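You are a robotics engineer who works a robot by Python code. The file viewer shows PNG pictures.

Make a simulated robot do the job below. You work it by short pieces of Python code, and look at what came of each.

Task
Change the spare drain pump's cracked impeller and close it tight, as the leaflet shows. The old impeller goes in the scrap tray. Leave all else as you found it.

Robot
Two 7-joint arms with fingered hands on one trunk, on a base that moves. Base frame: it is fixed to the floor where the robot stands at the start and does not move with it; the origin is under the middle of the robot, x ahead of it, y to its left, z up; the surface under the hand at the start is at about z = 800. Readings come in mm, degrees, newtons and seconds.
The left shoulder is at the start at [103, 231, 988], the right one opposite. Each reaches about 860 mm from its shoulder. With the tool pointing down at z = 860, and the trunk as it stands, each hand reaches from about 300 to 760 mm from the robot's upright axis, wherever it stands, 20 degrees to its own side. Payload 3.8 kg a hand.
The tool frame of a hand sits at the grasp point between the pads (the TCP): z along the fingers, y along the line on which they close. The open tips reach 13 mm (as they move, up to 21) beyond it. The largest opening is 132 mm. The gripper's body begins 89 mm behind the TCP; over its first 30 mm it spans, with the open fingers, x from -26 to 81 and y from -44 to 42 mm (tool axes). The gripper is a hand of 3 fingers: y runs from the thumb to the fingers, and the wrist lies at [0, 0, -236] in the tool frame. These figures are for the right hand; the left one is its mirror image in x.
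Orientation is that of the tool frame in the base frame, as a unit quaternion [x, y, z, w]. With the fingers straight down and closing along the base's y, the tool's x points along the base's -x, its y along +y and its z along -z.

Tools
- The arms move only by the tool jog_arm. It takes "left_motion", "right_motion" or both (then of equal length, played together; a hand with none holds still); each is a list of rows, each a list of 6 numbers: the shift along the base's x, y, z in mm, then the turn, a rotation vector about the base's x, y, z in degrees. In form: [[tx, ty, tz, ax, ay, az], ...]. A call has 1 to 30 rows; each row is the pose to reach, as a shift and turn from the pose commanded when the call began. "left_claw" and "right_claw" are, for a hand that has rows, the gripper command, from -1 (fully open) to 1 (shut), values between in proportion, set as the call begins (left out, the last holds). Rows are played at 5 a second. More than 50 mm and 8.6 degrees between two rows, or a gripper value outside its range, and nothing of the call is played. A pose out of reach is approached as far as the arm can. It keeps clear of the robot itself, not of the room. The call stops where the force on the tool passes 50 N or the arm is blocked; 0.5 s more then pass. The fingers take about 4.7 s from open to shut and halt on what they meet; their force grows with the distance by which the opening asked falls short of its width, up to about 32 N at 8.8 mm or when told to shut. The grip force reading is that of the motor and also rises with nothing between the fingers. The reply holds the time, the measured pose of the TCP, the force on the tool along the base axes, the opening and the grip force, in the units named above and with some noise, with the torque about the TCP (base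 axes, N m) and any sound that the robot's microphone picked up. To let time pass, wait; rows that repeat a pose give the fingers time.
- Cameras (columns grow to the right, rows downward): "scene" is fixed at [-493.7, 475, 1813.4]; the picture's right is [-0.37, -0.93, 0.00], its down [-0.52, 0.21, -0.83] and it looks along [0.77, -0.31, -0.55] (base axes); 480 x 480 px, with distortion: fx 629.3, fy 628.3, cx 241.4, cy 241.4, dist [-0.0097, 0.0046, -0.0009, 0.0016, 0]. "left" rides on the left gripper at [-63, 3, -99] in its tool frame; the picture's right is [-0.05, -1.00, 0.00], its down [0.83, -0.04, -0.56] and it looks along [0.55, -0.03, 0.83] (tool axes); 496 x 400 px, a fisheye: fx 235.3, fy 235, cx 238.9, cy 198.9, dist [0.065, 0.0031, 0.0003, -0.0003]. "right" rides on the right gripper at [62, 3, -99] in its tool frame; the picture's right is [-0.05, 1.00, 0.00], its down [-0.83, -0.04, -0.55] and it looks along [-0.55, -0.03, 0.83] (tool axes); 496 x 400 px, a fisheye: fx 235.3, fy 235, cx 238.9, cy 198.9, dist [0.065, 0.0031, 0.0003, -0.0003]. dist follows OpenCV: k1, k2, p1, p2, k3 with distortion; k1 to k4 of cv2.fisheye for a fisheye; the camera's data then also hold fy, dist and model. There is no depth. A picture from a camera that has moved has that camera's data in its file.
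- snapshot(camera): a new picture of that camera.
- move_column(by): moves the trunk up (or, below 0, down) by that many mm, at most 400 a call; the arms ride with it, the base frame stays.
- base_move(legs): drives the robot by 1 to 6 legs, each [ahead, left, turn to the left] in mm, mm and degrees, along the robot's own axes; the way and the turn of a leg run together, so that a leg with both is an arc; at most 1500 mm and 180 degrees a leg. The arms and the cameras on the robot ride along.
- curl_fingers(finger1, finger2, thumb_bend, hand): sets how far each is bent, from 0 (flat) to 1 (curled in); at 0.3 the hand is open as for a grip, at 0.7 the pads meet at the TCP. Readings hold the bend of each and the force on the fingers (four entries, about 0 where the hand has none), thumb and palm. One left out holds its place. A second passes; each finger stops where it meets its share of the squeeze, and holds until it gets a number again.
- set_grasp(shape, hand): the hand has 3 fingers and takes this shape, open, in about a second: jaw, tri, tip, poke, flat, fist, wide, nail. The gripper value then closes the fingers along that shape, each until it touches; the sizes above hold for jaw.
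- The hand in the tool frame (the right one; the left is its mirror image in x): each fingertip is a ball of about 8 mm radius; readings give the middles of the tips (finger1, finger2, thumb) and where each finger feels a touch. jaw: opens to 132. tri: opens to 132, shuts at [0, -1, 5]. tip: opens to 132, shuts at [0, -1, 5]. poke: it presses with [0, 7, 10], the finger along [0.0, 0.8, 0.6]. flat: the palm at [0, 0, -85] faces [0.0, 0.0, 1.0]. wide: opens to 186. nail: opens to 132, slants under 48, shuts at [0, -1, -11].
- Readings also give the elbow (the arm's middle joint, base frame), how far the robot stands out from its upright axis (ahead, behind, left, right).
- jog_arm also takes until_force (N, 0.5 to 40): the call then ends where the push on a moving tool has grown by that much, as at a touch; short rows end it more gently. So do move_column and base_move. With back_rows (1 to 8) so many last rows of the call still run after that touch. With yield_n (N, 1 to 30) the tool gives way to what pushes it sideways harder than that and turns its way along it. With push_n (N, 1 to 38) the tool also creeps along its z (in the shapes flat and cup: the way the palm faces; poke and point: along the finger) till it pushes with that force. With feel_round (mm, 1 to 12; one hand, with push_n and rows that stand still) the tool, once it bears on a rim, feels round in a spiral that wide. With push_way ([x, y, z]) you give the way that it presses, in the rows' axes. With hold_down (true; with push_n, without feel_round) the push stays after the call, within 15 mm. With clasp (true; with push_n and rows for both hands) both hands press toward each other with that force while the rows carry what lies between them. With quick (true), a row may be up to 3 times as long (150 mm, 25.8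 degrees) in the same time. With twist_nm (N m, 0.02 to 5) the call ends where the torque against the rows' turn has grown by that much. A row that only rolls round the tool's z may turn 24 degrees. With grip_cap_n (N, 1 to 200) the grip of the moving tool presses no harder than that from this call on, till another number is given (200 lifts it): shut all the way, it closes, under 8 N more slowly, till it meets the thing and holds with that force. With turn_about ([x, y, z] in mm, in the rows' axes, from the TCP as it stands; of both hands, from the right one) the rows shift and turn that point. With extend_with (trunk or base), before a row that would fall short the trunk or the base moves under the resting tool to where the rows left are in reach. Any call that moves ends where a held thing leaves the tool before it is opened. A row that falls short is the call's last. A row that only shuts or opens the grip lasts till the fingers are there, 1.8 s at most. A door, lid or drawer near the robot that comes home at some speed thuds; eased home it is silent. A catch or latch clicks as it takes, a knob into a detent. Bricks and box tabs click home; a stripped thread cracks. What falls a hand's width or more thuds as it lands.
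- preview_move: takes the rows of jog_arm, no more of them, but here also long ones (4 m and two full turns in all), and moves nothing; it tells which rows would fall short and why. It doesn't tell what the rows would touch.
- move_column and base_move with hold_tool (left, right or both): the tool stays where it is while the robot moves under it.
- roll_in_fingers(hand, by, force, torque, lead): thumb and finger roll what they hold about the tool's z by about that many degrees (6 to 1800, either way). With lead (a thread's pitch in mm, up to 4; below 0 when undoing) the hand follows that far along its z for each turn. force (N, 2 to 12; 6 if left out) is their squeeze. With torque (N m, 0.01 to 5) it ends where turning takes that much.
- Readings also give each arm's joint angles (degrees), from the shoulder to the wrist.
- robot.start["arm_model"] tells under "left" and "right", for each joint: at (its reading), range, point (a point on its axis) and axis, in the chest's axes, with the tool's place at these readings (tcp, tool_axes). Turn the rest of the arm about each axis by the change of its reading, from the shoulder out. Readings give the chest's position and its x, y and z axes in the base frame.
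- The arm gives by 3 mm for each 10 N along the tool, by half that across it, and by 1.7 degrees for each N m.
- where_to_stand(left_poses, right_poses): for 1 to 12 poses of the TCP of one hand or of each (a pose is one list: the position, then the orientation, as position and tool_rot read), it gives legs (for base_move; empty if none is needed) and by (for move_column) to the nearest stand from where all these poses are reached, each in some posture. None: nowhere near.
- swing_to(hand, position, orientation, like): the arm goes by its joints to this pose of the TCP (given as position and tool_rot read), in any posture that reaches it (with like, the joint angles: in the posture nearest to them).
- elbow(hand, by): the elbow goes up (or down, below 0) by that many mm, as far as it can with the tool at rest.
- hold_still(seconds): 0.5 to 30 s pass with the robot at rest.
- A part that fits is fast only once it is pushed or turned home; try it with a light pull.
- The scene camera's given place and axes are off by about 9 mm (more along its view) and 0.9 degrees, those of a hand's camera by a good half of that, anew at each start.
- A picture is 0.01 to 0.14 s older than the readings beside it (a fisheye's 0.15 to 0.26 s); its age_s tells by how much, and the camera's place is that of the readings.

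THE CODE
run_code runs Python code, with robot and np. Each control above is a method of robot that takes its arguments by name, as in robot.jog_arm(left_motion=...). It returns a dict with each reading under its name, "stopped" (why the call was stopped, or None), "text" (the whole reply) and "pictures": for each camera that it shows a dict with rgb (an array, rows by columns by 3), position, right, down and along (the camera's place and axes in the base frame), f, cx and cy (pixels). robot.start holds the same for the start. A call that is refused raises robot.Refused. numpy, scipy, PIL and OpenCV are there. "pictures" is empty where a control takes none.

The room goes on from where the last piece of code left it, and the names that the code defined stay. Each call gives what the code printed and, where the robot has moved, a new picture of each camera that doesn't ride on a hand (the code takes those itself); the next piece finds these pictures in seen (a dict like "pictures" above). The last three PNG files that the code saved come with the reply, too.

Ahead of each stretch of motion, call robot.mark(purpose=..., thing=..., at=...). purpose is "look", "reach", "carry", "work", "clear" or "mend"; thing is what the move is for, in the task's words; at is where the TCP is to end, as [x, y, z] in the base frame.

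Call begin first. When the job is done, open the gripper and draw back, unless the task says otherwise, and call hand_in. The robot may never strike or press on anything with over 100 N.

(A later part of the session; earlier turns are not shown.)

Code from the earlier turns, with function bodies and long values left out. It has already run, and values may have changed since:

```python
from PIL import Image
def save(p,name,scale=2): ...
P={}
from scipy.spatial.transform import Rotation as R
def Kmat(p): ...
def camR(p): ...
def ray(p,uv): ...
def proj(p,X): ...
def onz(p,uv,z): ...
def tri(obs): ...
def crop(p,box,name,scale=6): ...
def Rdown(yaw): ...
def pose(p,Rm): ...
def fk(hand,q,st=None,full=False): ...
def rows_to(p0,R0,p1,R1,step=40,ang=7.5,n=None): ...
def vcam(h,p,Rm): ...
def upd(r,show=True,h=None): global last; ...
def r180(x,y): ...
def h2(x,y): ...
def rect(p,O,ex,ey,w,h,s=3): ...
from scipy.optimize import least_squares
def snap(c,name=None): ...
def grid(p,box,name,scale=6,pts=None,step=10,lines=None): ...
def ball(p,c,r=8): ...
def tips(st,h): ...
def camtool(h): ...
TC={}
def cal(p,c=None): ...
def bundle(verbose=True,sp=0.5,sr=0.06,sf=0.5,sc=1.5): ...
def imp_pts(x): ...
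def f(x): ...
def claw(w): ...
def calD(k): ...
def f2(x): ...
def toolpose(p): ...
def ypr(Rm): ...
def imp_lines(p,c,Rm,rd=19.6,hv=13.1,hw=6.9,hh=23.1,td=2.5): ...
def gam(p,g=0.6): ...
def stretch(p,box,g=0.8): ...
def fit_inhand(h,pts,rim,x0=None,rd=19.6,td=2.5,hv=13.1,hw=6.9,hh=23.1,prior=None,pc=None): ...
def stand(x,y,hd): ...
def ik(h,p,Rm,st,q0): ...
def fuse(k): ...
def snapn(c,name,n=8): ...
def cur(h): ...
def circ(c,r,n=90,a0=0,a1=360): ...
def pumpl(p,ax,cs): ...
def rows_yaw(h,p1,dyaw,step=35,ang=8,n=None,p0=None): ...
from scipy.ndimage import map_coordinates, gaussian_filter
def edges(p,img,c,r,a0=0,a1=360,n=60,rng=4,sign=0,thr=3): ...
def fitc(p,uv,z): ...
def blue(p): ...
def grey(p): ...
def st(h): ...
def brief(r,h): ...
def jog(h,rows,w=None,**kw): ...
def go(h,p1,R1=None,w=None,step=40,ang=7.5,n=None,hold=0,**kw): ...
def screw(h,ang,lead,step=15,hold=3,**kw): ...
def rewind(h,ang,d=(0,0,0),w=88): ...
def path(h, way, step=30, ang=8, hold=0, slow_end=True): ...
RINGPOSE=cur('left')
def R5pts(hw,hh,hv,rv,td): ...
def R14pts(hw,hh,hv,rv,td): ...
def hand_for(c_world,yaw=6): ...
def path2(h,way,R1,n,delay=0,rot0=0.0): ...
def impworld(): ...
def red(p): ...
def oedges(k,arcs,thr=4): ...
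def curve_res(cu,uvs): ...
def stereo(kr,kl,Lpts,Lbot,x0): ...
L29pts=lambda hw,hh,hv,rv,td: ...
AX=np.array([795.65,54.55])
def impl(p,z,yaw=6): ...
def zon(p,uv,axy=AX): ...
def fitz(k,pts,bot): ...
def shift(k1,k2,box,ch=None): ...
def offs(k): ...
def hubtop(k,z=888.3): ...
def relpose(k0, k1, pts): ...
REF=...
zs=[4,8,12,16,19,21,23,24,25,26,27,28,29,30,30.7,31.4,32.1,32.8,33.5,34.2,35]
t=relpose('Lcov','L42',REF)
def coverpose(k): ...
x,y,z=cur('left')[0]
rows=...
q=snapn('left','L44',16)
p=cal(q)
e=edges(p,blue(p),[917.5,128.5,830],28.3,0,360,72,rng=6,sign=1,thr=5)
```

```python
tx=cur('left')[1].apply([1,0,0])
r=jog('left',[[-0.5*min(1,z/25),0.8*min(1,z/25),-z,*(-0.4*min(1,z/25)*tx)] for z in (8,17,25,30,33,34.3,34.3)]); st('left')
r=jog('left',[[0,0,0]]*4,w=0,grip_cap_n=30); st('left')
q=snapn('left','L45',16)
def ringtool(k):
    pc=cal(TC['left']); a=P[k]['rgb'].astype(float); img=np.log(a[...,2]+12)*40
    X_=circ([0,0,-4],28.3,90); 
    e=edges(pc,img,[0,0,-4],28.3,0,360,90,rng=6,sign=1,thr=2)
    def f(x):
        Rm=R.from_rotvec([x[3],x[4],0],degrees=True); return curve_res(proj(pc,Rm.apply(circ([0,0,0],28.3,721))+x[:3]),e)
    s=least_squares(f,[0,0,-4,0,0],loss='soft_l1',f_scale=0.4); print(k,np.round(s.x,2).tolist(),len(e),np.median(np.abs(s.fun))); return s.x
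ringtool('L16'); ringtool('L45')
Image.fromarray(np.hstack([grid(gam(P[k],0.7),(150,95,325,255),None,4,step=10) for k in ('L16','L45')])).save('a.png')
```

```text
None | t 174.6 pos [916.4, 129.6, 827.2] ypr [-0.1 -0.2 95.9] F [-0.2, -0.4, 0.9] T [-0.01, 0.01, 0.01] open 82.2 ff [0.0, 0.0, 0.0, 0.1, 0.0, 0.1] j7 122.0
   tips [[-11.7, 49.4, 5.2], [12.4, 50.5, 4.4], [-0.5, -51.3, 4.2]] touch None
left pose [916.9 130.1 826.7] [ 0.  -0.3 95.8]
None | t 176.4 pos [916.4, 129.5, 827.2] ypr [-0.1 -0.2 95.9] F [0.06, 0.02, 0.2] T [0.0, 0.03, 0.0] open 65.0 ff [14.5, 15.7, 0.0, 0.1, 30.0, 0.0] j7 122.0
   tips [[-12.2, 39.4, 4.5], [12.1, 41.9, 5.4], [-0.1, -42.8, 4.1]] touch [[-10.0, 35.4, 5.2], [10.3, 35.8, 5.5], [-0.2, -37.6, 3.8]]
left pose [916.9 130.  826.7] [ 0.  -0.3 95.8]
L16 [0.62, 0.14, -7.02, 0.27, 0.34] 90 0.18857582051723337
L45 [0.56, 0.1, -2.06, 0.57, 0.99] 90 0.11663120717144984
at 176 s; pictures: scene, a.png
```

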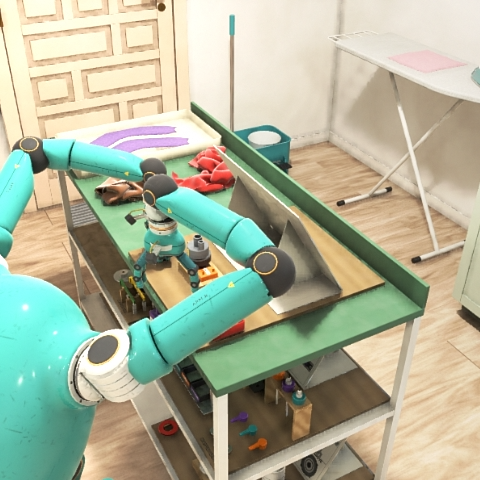

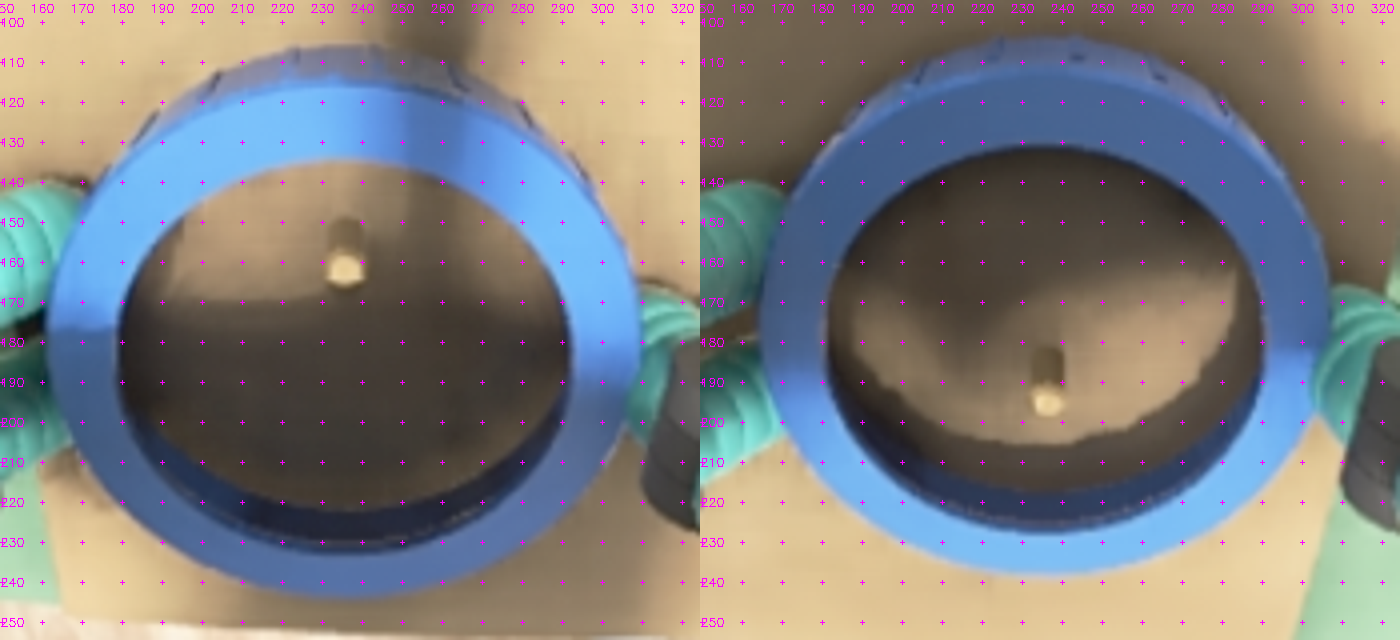

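```python
robot.mark(purpose='carry',thing="the pump's blue ring",at=[795,55,881])
x,y,z=cur('left')[0]
rows=[[0,0,7]]+path('left',[([x,y,865],0),([x-12,y-7,925],8),([850,88,958],20),([799,57.5,955],31),([795.1,55,942],33.2),([795.1,55,930],33.2)],step=26,hold=2)
r=jog('left',rows); st('left')
q=snapn('left','L46',16); p=snapn('right','R29',16)
xr=ringtool('L46')
def inlet(k,z=924):
    p=cal(k); img=np.log(grey(p)+10)*50; e=edges(p,img,[*AX,z],8.2,0,360,60,rng=4,sign=1,thr=2); return fitc(p,e,z)
t,Rm=toolpose(q); print('ring',t+Rm.apply(xr[:3]),'inlet',inlet('L46'),inlet('L46',926))
for k in ('L8','L12','L14','L15','L17','L43','L7','L5'): print(k,toolpose(P[k])[0],inlet(k)[0])
grid(gam(q,0.7),(150,80,325,255),'a.png',5,step=10); grid(gam(p,0.6),(200,265,280,365),'b.png',8,step=0)
```

```text
None | t 179.5 pos [794.0, 53.8, 930.5] ypr [  0.    0.3 128.9] F [0.3, 0.37, -0.05] T [0.02, -0.02, -0.01] open 65.0 ff [14.4, 15.7, 0.0, 0.0, 29.7, 0.1] j7 157.0
   tips [[-12.2, 39.4, 4.5], [12.1, 41.9, 5.4], [-0.1, -42.8, 4.1]] touch [[-10.7, 36.6, 4.7], [10.0, 35.9, 5.0], [0.3, -37.6, 3.4]]
left pose [793.8  54.6 930.7] [ -0.    0.2 129. ]
L46 [0.06, -0.26, -3.06, -0.86, 0.05] 87 0.19697600319065636
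ring [794.1  54.7 933.7] inlet (array([796.1,  54.9,   8.2]), np.float64(0.0591832686580247)) (array([795.4,  55.7,   8. ]), np.float64(0.04879258945174225))
L8 [795.4  54.5 872.4] [795.3  55.8   8.3]
L12 [794.2  54.9 874.8] [795.1  55.3   8.3]
L14 [794.7  54.7 877. ] [794.8  54.4   8.2]
L15 [795.   55.9 920.1] [795.1  55.7   8.2]
L17 [794.6  55.3 889.9] [794.4  54.9   8.2]
L43 [796.1  55.3 889.4] [796.5  55.    8.3]
L7 [794.3  55.5 871.7] [794.8  55.    8.3]
L5 [795.8  54.9 870.9] [796.8  54.9   9.1]
at 180 s; pictures: scene, a.png, b.png
```

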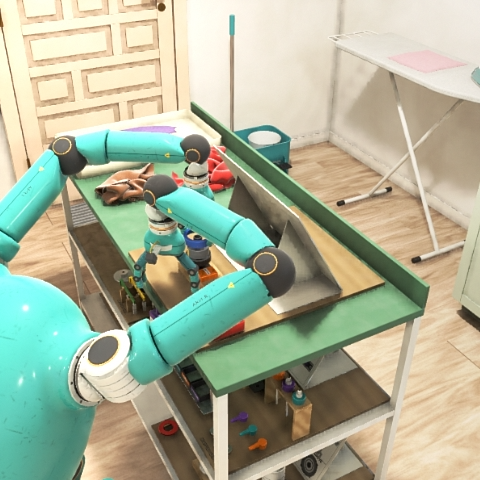

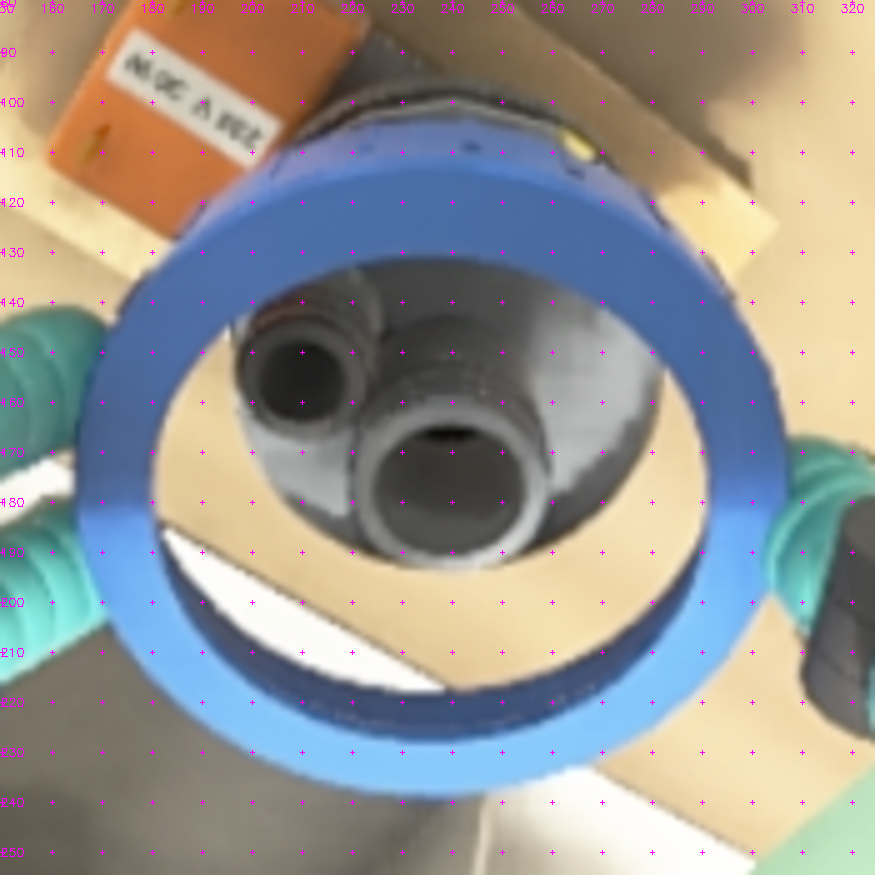

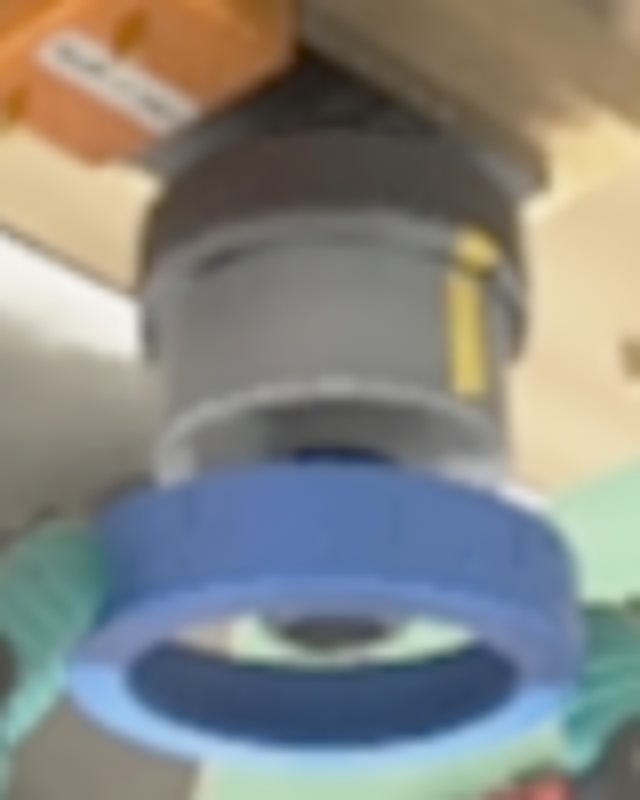

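```python
zs=[2,5,9,13,17,21,25,28,30,32,34,37,40,42,44,45.5,47,48,49,50,51,52,53,54,55]
r=jog('left',[[1.6*min(1,z/5),0.5*min(1,z/5),-z] for z in zs],until_force=3); st('left')
q=snapn('left','L47',16); p=snapn('right','R30',16)
xr=ringtool('L47'); t,Rm=toolpose(q); print('ring',t+Rm.apply(xr[:3]),'inlet',inlet('L47'))
Image.fromarray(np.hstack([grid(gam(P[k],0.7),(150,90,325,280),None,4,step=10) for k in ('L12','L47')])).save('a.png'); grid(gam(p,0.6),(200,265,280,365),'b.png',8,step=0)
```

```text
stopped in row 22 (left hand): the force on the tool changed by as much as was asked; the commanded pose now lies on the row's line, as far along as the tool got | t 184.4 pos [795.1, 55.4, 881.0] ypr [  0.2   0.1 129.3] F [-2.1, 1.6, -0.2] T [-0.05, 0.1, 0.01] open 65.0 ff [15.2, 15.5, 0.0, 0.0, 29.5, 0.0] j7 159.9
   tips [[-12.2, 39.4, 4.5], [12.1, 41.9, 5.4], [-0.1, -42.8, 4.1]] touch [[-10.3, 36.4, 5.0], [10.2, 35.9, 4.9], [-0.4, -36.6, 4.4]]
left pose [795.2  55.6 880.8] [  0.3   0.1 129.3]
L47 [-1.44, 0.15, -7.16, -1.56, -1.48] 69 0.5947128350468539
ring [794.2  56.6 887.9] inlet (array([796.5,  54.5,   8.4]), np.float64(0.05129312715191503))
at 184 s; pictures: scene, a.png, b.png
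```

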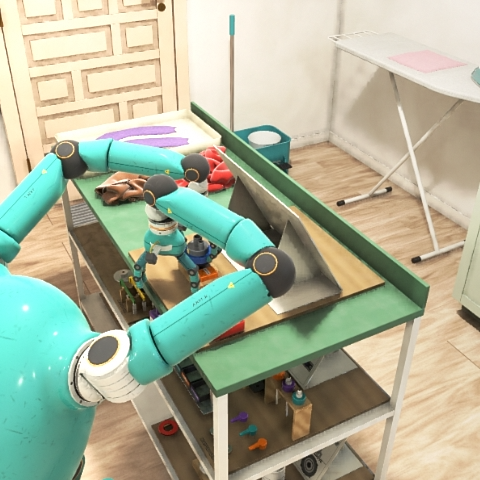

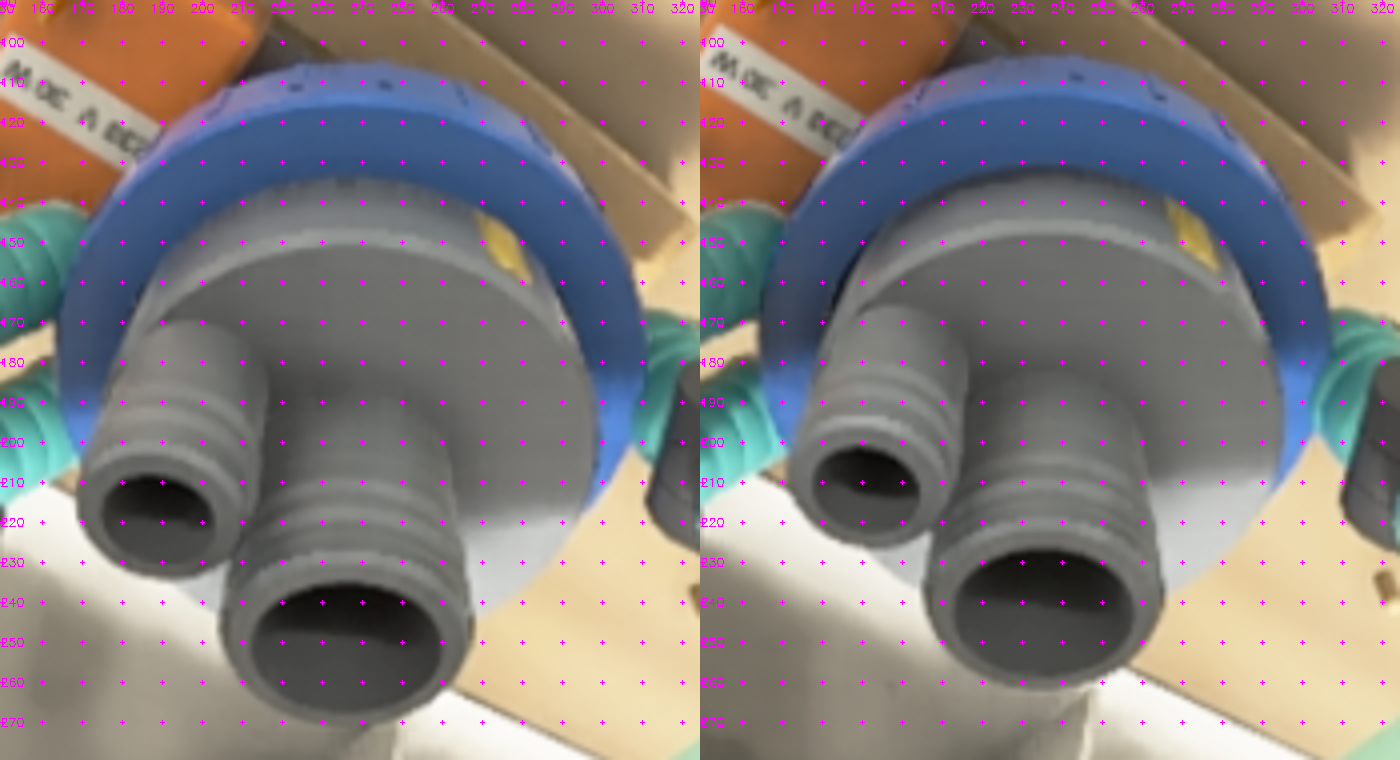

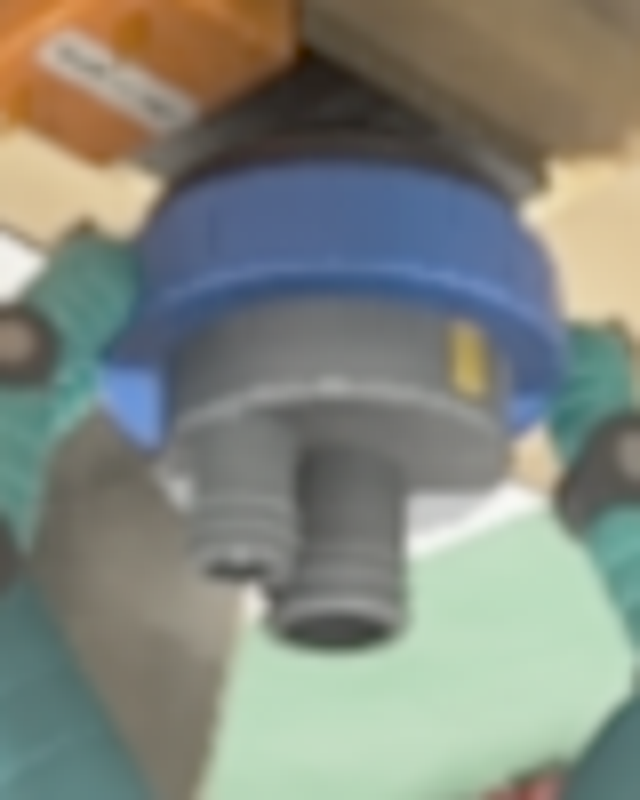

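```python
robot.mark(purpose='work',thing="the pump's blue ring",at=[795,55,875])
angs=[0,4,10,20,32,45,60,75,90,105,120,135,135,135]
rows=[[-0.3,0.2,-1.0-2.7*a/360,0,0,-a] for a in angs]
r=jog('left',rows,twist_nm=0.4); st('left')
q=snapn('left','L48',8); p=snapn('right','R31',16)
print(shift('R30','R31',(222,280,258,304),blue))
Image.fromarray(np.hstack([grid(gam(P[k],0.6),(200,265,280,365),None,7,step=10) for k in ('R30','R31')])).save('b.png')
```

```text
None | t 187.3 pos [794.6, 54.8, 879.4] ypr [ 0.5 -0.1 -6.1] F [-0.62, -0.41, 3.0] T [0.06, 0.0, 0.05] open 64.9 ff [14.7, 15.8, 0.0, 0.1, 30.3, 0.0] j7 28.7
   tips [[-12.2, 39.4, 4.5], [12.1, 41.9, 5.4], [-0.1, -42.8, 4.1]] touch [[-11.0, 37.1, 4.4], [10.0, 36.6, 4.7], [-0.5, -36.4, 3.6]]
left pose [795.9  55.  879.4] [ 0.4 -0.1 -6. ]
[0.42, -0.85]
at 187 s; pictures: scene, b.png
```

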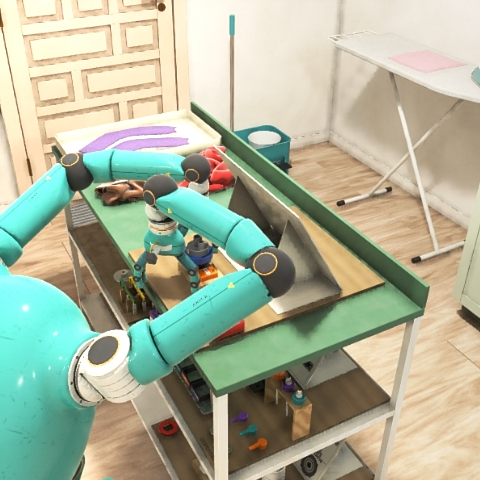

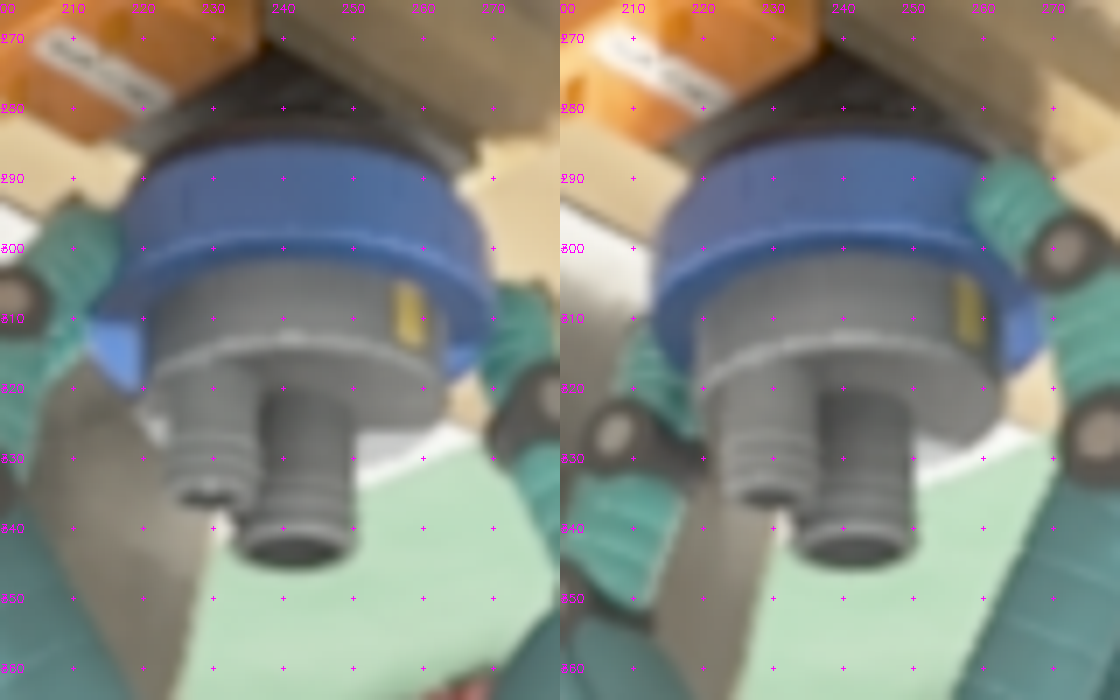

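```python
rows=[[0,0,-2.7*a/360+0.7*a/185,0,0,-a] for a in np.linspace(0,185,13)[1:]]; rows+=[rows[-1]]
r=jog('left',rows,twist_nm=0.4); st('left')
snapn('right','R32',8); print(shift('R30','R32',(228,280,252,304),blue))
if r['stopped'] is None:
    r=rewind('left',320,(0,0,-1.0))
    r=jog('left',[[0,0,0]]*2,w=0,grip_cap_n=30); st('left')
    rows=[[0,0,-2.7*a/360,0,0,-a] for a in np.linspace(0,320,23)[1:]]; rows+=[rows[-1]]
    r=jog('left',rows,twist_nm=0.4); st('left')
    snapn('right','R33',8); print(shift('R30','R33',(228,280,252,304),blue)); snapn('left','L49')
    Image.fromarray(np.hstack([grid(gam(P[k],0.6),(200,265,280,365),None,6,step=10) for k in ('R30','R32','R33')])).save('b.png')
```

```text
None | t 190.1 pos [795.1, 55.9, 877.2] ypr [  0.1   0.  168.9] F [-3.0, -1.3, 1.6] T [-0.16, 0.08, 0.03] open 64.9 ff [16.2, 16.0, 0.0, 0.0, 29.7, 0.0] j7 -153.8
   tips [[-12.2, 39.4, 4.5], [12.1, 41.9, 5.4], [-0.1, -42.8, 4.1]] touch [[-9.9, 36.4, 5.0], [9.7, 36.3, 4.6], [-0.4, -36.9, 4.3]]
left pose [794.7  55.9 878. ] [  0.1   0.  169. ]
[1.88, -2.14]
None | t 194.4 pos [795.4, 54.3, 876.2] ypr [ -0.2   0.1 129.4] F [1.0, -0.5, 0.0] T [-0.01, 0.02, -0.04] open 85.4 ff [0.0, 0.0, 0.0, 0.0, 0.1, 0.0] j7 160.9
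   tips [[-11.4, 50.9, 5.2], [11.8, 52.4, 5.0], [0.2, -53.6, 3.9]] touch None
None | t 196.2 pos [795.3, 54.2, 875.7] ypr [ -0.    0.1 129.1] F [-0.48, -0.31, -0.02] T [0.02, 0.01, -0.06] open 65.3 ff [14.7, 15.0, 0.0, 0.0, 28.4, 0.0] j7 160.5
   tips [[-12.2, 41.0, 4.7], [12.0, 40.7, 4.9], [0.6, -42.2, 4.9]] touch [[-10.3, 36.7, 3.8], [10.2, 36.1, 5.2], [0.4, -36.2, 3.3]]
left pose [795.4  54.9 875.7] [ -0.1   0.  129.1]
None | t 201.0 pos [795.9, 56.0, 873.3] ypr [ -0.1  -0.  169.2] F [-1.5, 0.9, -0.4] T [-0.03, -0.02, 0.0] open 65.2 ff [15.3, 15.8, 0.0, 0.1, 30.3, 0.0] j7 -153.6
   tips [[-12.2, 41.0, 4.7], [12.6, 40.5, 5.3], [0.6, -42.2, 4.9]] touch [[-9.3, 36.7, 5.1], [9.8, 36.0, 4.9], [-0.6, -37.7, 3.7]]
left pose [795.6  55.9 873.8] [ -0.   -0.  169.1]
[2.94, -3.87]
at 201 s; pictures: scene, b.png
```

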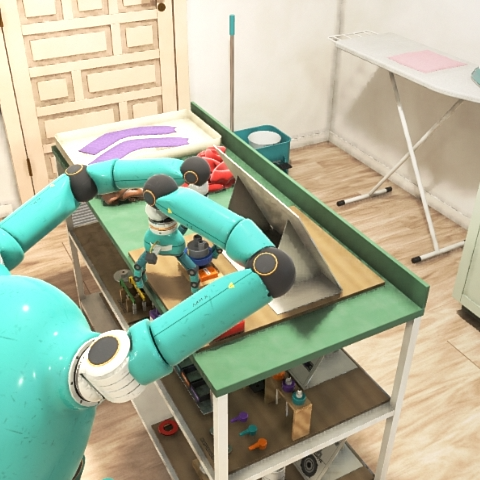

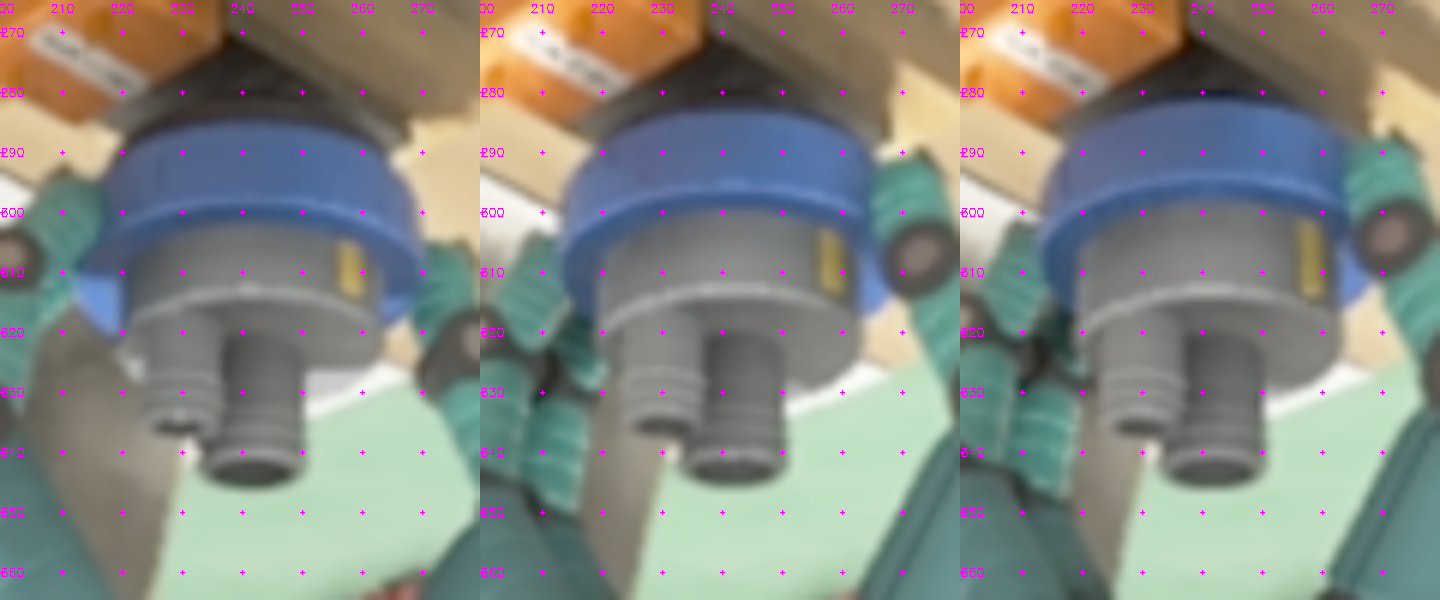

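```python
r=rewind('left',200,(-0.3,0,0))
r=jog('left',[[0,0,0]]*2,w=0,grip_cap_n=30); st('left'); Y0=ypr(cur('left')[1])[2]
rows=[[0,0,-2.7*a/360,0,0,-a] for a in np.arange(1,31)*4.5]
r=jog('left',rows,twist_nm=0.25); st('left'); print('turned',Y0-ypr(cur('left')[1])[2])
snapn('right','R34',8); print(shift('R30','R34',(228,280,252,304),blue)); q=snapn('left','L50'); save(q,'a.png')
```

```text
None | t 205.0 pos [795.6, 54.1, 874.7] ypr [ 0.2 -0.   9.4] F [0.6, -0.7, -0.5] T [-0.02, -0.01, 0.01] open 84.0 ff [0.0, 0.0, 0.0, 0.1, 0.0, 0.1] j7 44.3
   tips [[-11.5, 51.9, 4.9], [11.6, 51.8, 5.5], [0.0, -52.8, 4.1]] touch None
None | t 206.6 pos [795.5, 53.9, 874.5] ypr [ 0.2 -0.   8.9] F [-0.19, 0.27, 0.03] T [0.04, -0.01, -0.03] open 65.1 ff [14.0, 14.1, 0.0, 0.0, 27.7, 0.0] j7 43.9
   tips [[-12.8, 40.0, 5.3], [12.0, 39.4, 4.9], [0.3, -41.7, 3.5]] touch [[-9.2, 35.7, 5.2], [10.6, 35.8, 4.9], [-0.6, -37.0, 4.1]]
left pose [795.4  54.7 874.2] [ 0.2 -0.   9. ]
stopped in row 24 (left hand): the torque grew by the amount asked; the commanded pose is now the measured one | t 212.0 pos [795.2, 55.0, 872.9] ypr [  0.2   0.1 -93.6] F [0.0, 0.2, 0.9] T [0.0, -0.04, -0.08] open 65.3 ff [15.0, 14.8, 0.0, 0.0, 29.4, 0.0] j7 -57.0
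   tips [[-12.8, 40.0, 5.3], [12.0, 39.4, 4.9], [0.3, -41.7, 3.5]] touch [[-10.1, 36.0, 5.0], [9.9, 35.6, 5.1], [-0.1, -37.7, 4.1]]
left pose [795.1  54.9 872.5] [  0.2   0.  -93.8]
turned 102.83286815081848
[2.63, -4.64]
at 212 s; pictures: scene, a.png
```

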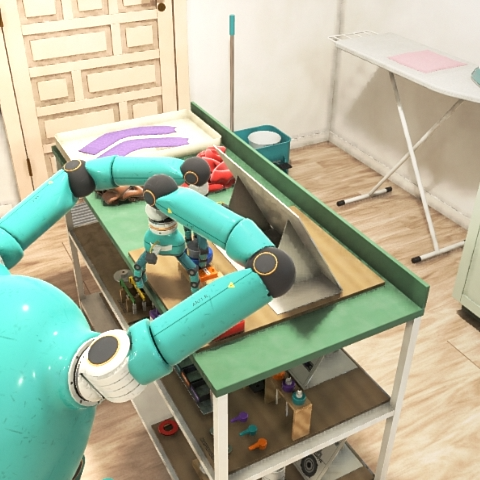

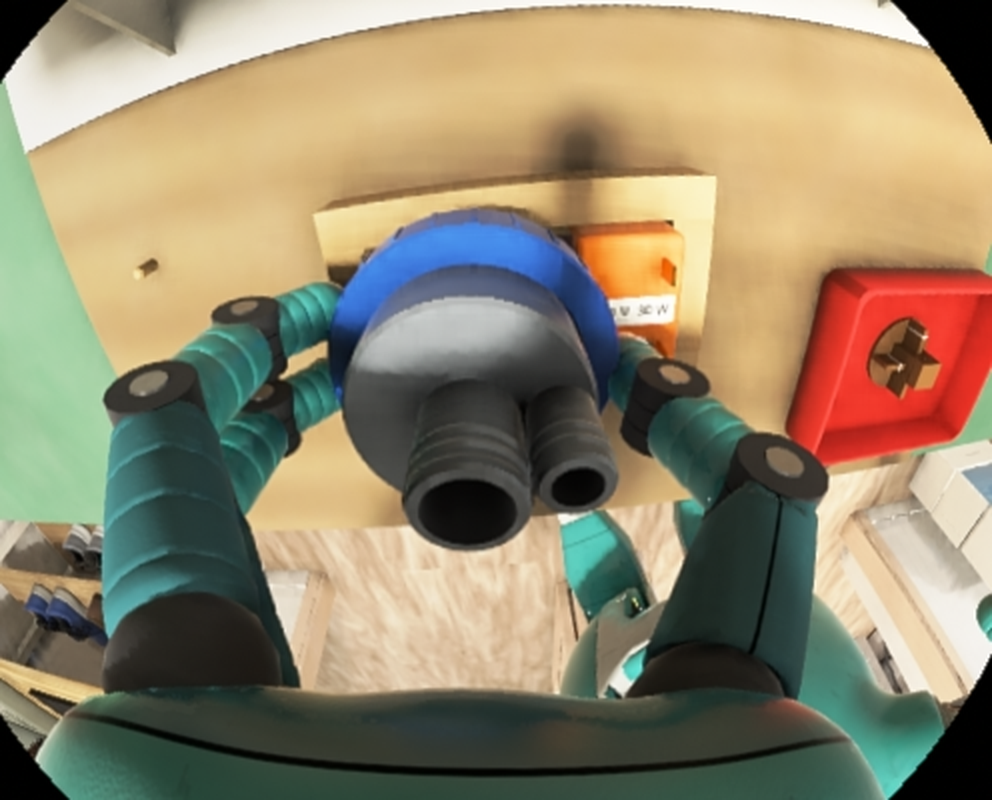

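```python
def snug(a,lim):
    n=max(2,int(np.ceil(a/1.0))); rows=[[0,0,-2.7*a*(i+1)/n/360,0,0,-a*(i+1)/n] for i in range(n)]; rows+=[rows[-1]]*2
    return jog('left',rows,twist_nm=lim)
r=snug(5,0.6); q=snapn('left','L51',16)
print(shift('L50','L51',(200,103,272,122)))
Image.fromarray(np.vstack([grid(gam(P[k],0.8),(165,85,345,145),None,7,step=10) for k in ('L50','L51')])).save('a.png')
```

```text
None | t 214.6 pos [795.2, 55.1, 872.8] ypr [  0.3   0.  -98. ] F [-0.65, 0.23, 0.0] T [0.03, 0.01, 0.52] open 65.3 ff [13.6, 16.1, 0.0, 0.0, 29.3, 0.0] j7 -61.2
   tips [[-12.8, 40.0, 5.3], [12.0, 39.4, 4.9], [0.3, -41.7, 3.5]] touch [[-10.9, 36.6, 4.9], [10.4, 36.2, 5.4], [-0.1, -36.2, 4.3]]
[-0.22, -0.47]
at 215 s; pictures: scene, a.png
```

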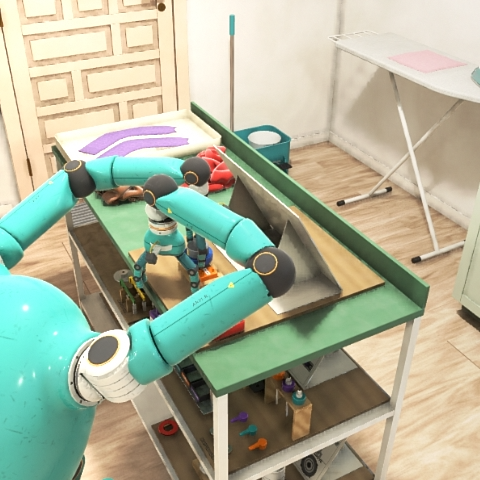

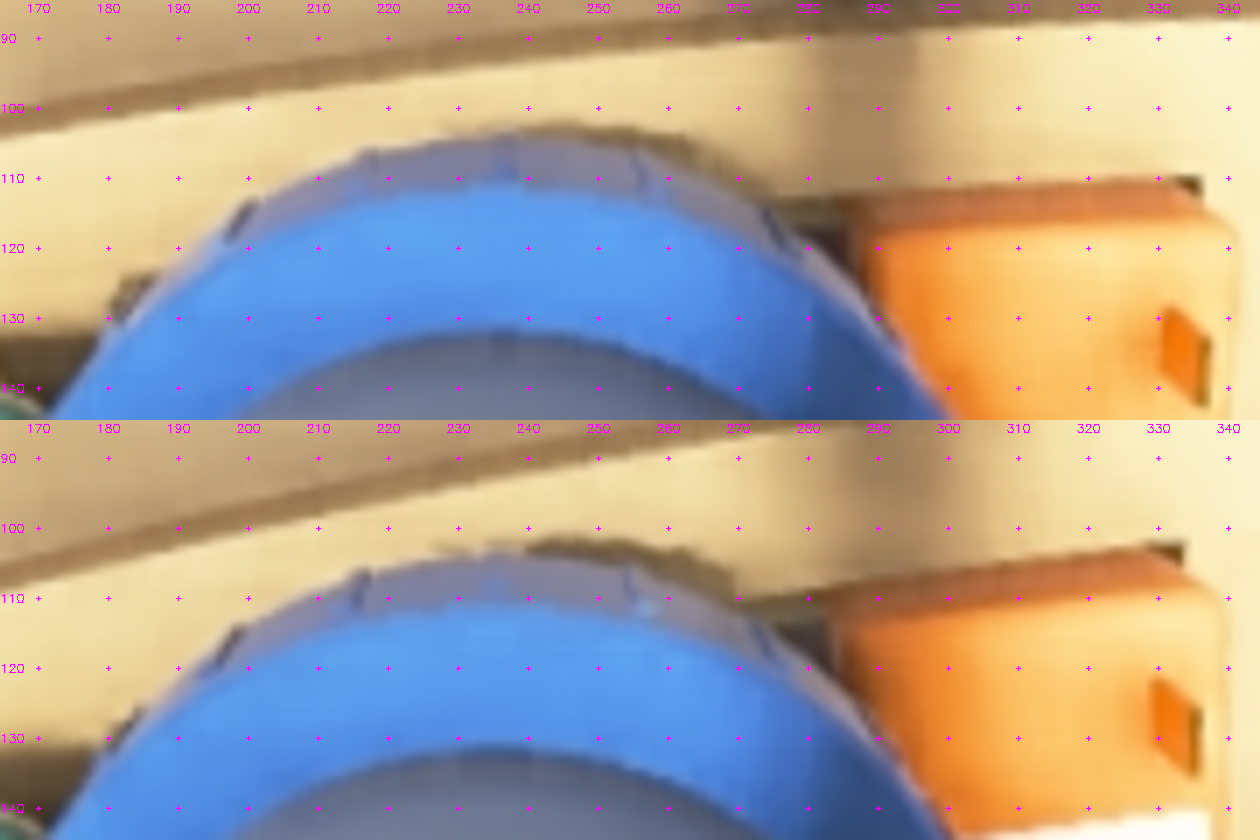

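```python
r=snug(3,0.45); q=snapn('left','L52',16)
def ribs(k):
    pc=cal(TC['left']); img=grey(P[k]); a=np.arange(135,225,0.25); prof=0
    for z in (2,4,6,8,10):
        uv=proj(pc,np.c_[0.5+37*np.cos(np.radians(a)),37*np.sin(np.radians(a)),z+0*a]); prof=prof+map_coordinates(img,[uv[:,1],uv[:,0]],order=3)
    from scipy.ndimage import gaussian_filter1d as g1
    from scipy.signal import find_peaks
    d=g1(prof,12)-g1(prof,1.5); i,_=find_peaks(d,distance=40,height=8); return a[i].tolist()
for k in ('L50','L51','L52','L5'): print(k,round(ypr(toolpose(P[k])[1])[2],1),ribs(k))
Image.fromarray(np.vstack([grid(gam(P[k],0.8),(165,85,345,145),None,6,step=10) for k in ('L51','L52','L5')])).save('a.png')
```

```text
None | t 215.7 pos [795.3, 55.1, 872.8] ypr [   0.4    0.1 -100.9] F [-0.53, 1.03, 0.19] T [0.02, 0.04, 0.67] open 65.3 ff [13.1, 16.4, 0.0, 0.0, 29.6, 0.0] j7 -63.9
   tips [[-12.8, 40.0, 5.3], [12.0, 39.4, 4.9], [0.3, -41.7, 3.5]] touch [[-9.8, 37.0, 4.5], [10.6, 35.4, 5.2], [0.0, -36.7, 4.5]]
L50 -93.8 [147.0, 163.75, 178.25, 192.25, 209.5]
L51 -97.9 [145.0, 161.75, 190.5, 207.75]
L52 -100.7 [145.0, 161.75, 178.75, 190.75, 208.75]
L5 173.9 [151.25, 168.0, 184.25, 200.5]
at 216 s; pictures: scene, a.png
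```

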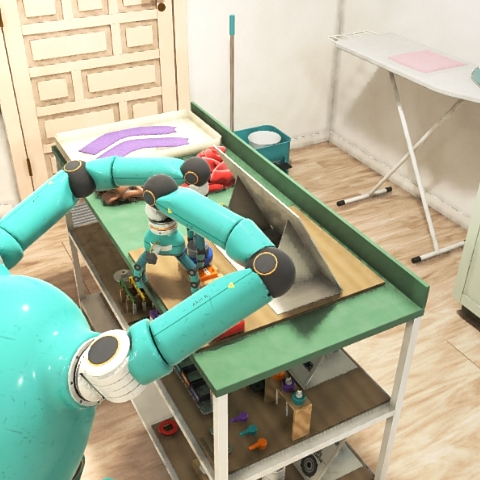

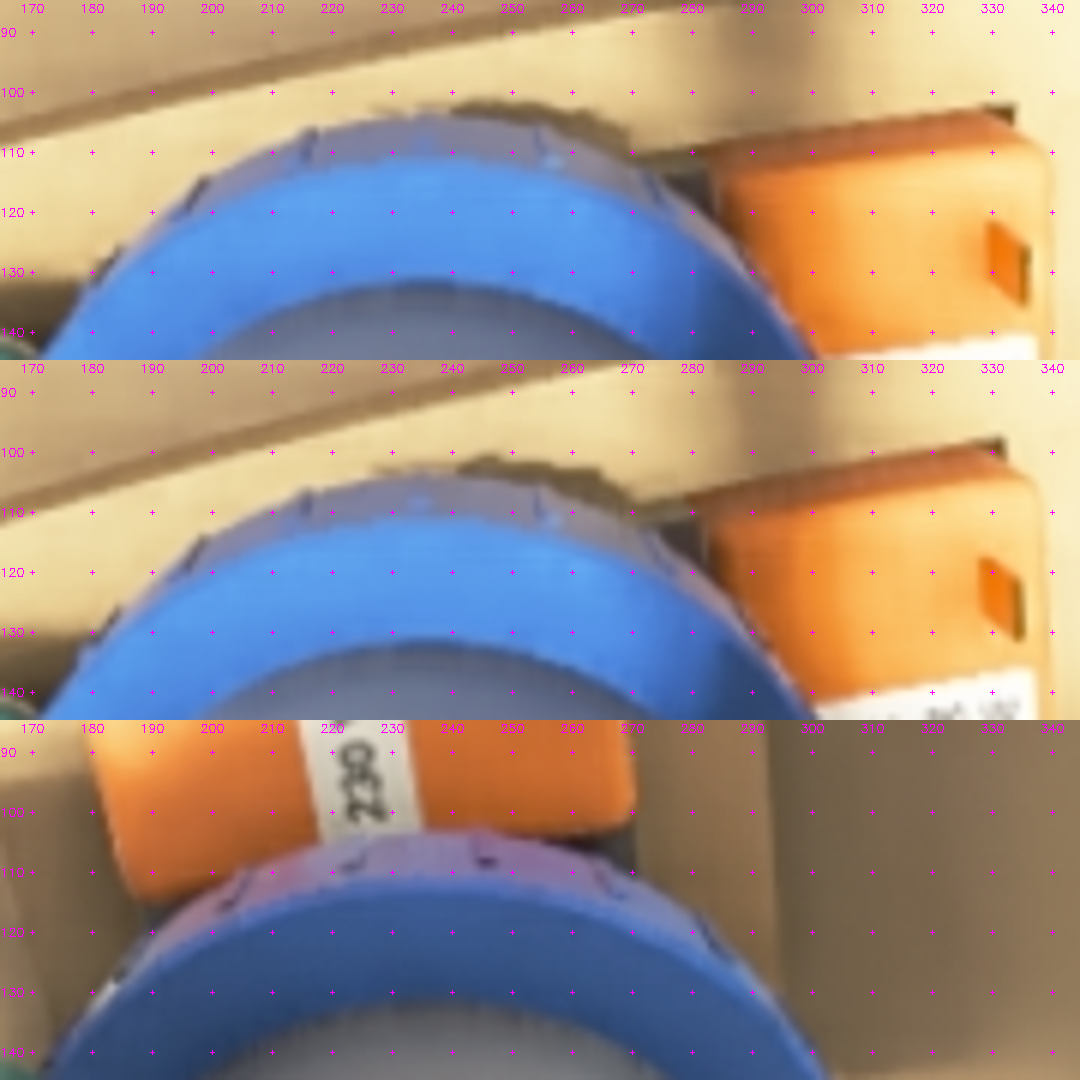

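```python
print([(k,ribs(k)) for k in ('L5','L6','L7')])
r=snug(7,0.55); q=snapn('left','L53',16); print(ribs('L53'))
```

```text
[('L5', [151.25, 168.0, 184.25, 200.5]), ('L6', [152.75, 169.25, 184.0, 196.25, 207.5]), ('L7', [151.0, 168.5, 184.0, 200.5, 217.5])]
None | t 218.8 pos [795.3, 55.1, 872.8] ypr [   0.2    0.3 -106.8] F [-0.72, 0.85, -0.09] T [0.02, 0.0, 1.13] open 65.3 ff [12.5, 18.1, 0.0, 0.0, 29.9, 0.0] j7 -70.0
   tips [[-12.8, 40.0, 5.3], [12.0, 39.4, 4.9], [0.3, -41.7, 3.5]] touch [[-10.3, 35.9, 4.7], [10.4, 35.8, 5.2], [0.2, -36.1, 3.2]]
[143.5, 160.25, 175.25, 189.75, 206.75]
at 219 s; pictures: scene
```

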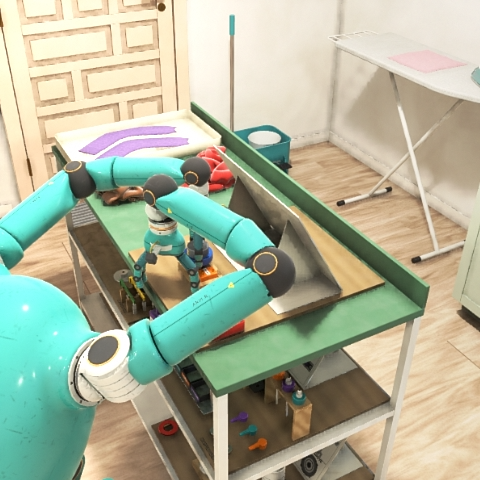

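```python
r=jog('left',[[0,0,0,0,0,a] for a in (1.3,2.6,3.6,3.6,3.6)]); q=snapn('left','L54',16); print(ribs('L50'),ribs('L54'))
snapn('right','R35',16); print(shift('R30','R35',(228,280,252,304),blue))
Image.fromarray(np.vstack([grid(gam(P[k],0.8),(165,90,305,135),None,7,step=10) for k in ('L50','L54','L5','L7')])).save('a.png')
```

```text
None | t 219.9 pos [795.2, 55.0, 872.8] ypr [   0.3   -0.  -104.8] F [0.42, 0.45, 0.05] T [0.02, 0.05, 0.22] open 65.3 ff [14.2, 15.9, 0.0, 0.0, 29.2, 0.1] j7 -67.8
   tips [[-12.8, 40.0, 5.3], [12.0, 39.4, 4.9], [0.3, -41.7, 3.5]] touch [[-9.4, 36.7, 5.2], [9.8, 36.2, 4.9], [0.0, -36.7, 3.4]]
[147.0, 163.75, 178.25, 192.25, 209.5] [146.0, 162.25, 181.5, 191.5, 208.75]
[6.73, -4.57]
at 220 s; pictures: scene, a.png
```

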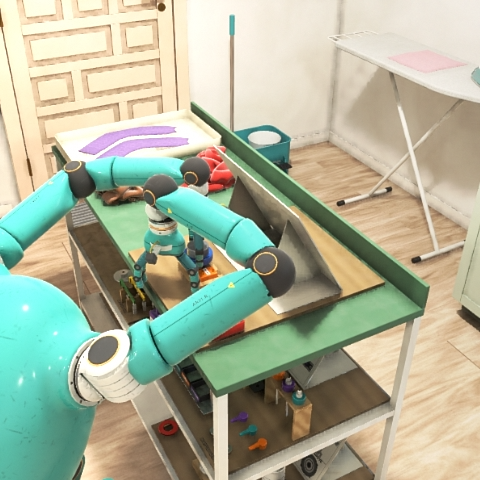

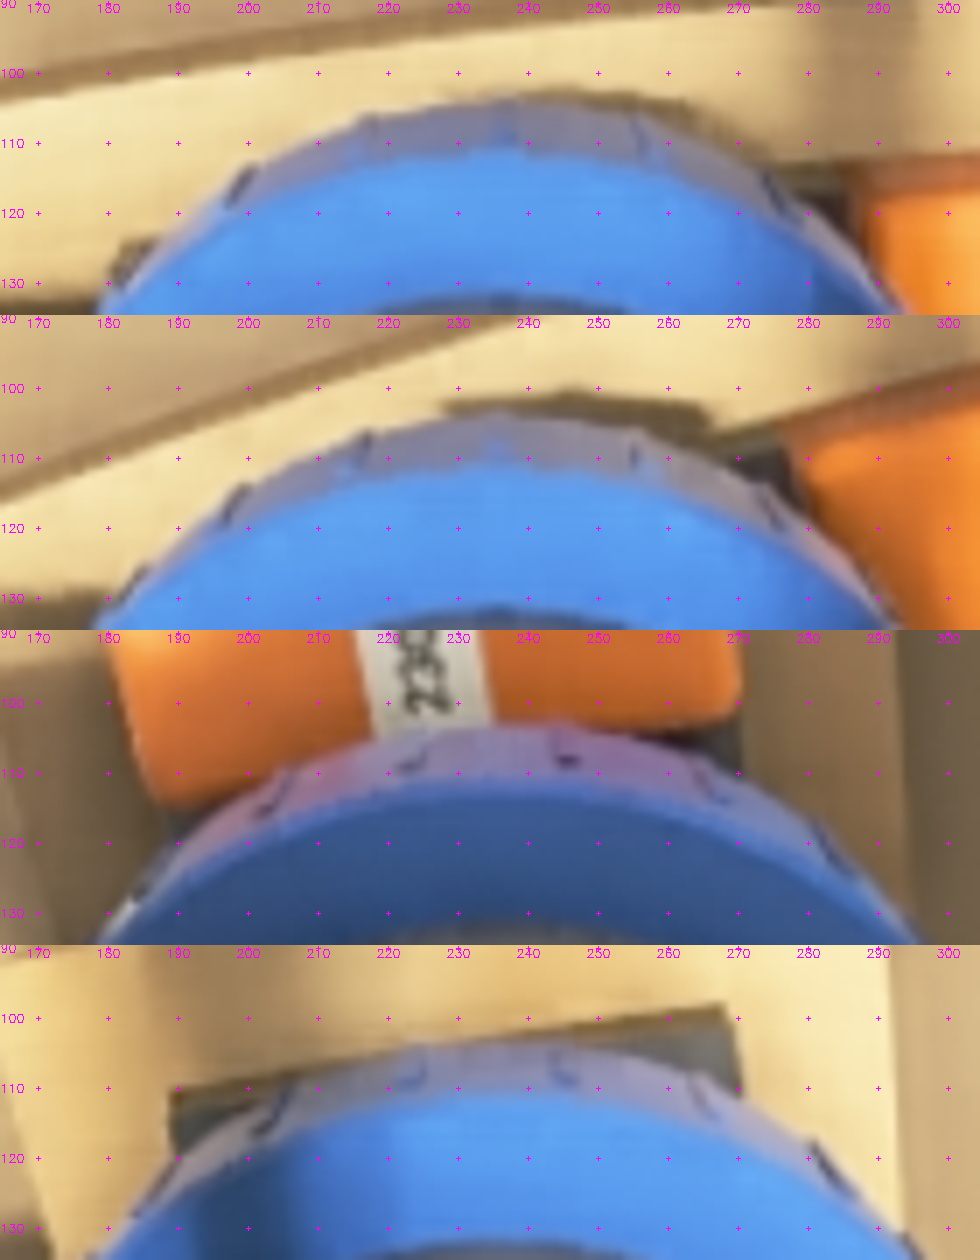

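```python
robot.mark(purpose='clear',thing="the spare drain pump",at=[870,200,1010])
r=jog('left',[[0,0,0]]*4+[[0,0,z] for z in (8,25,48,70,85,85)],w=132)
q=snapn('left','L55',16); save(q,'a.png'); print(inlet('L55'))
x,y,z=cur('left')[0]
r=jog('left',path('left',[([x+15,y+30,990],5),([880,210,1015],30)],step=30))
p=snapn('right','R36',16); save(p,'b.png'); q=snapn('left','L56',16); s=snapn('scene','S9',16)
cs=[(37.5,875),(37.5,858),(27.2,899),(10,924.3)]
Image.fromarray(np.hstack([grid('R36',(200,265,280,355),None,6,step=0,lines=pumpl(cal('R36'),AX,cs))]+[grid(k,(170,222,235,295),None,7,step=0)[:0].reshape(0,0,3) if False else np.array(Image.fromarray(grid(k,(170,222,235,295),None,7,step=0)).resize((480,540))) for k in ('S2','S9')])).save('c.png')
```

```text
None | t 223.4 pos [794.9, 55.7, 957.1] ypr [   0.3   -0.  -105.3] F [-0.1, 0.2, 0.8] T [-0.03, 0.04, 0.01] open 132.1 ff [0.0, 0.0, 0.0, 0.0, 0.0, 0.1] j7 -72.3
   tips [[-11.9, 74.3, 5.0], [12.1, 73.3, 5.8], [0.5, -75.0, 4.2]] touch None
(array([796.1,  54.6,   8.2]), np.float64(0.08573465892558918))
None | t 225.4 pos [881.1, 211.1, 1015.1] ypr [  0.2  -0.  -75.2] F [0.4, 0.0, 0.5] T [0.01, -0.03, 0.03] open 132.1 ff [0.1, 0.0, 0.0, 0.0, 0.1, 0.0] j7 -37.0
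   tips [[-11.9, 74.3, 5.0], [12.1, 73.3, 5.8], [0.5, -75.0, 4.2]] touch None
at 225 s; pictures: scene, a.png, b.png, c.png
```

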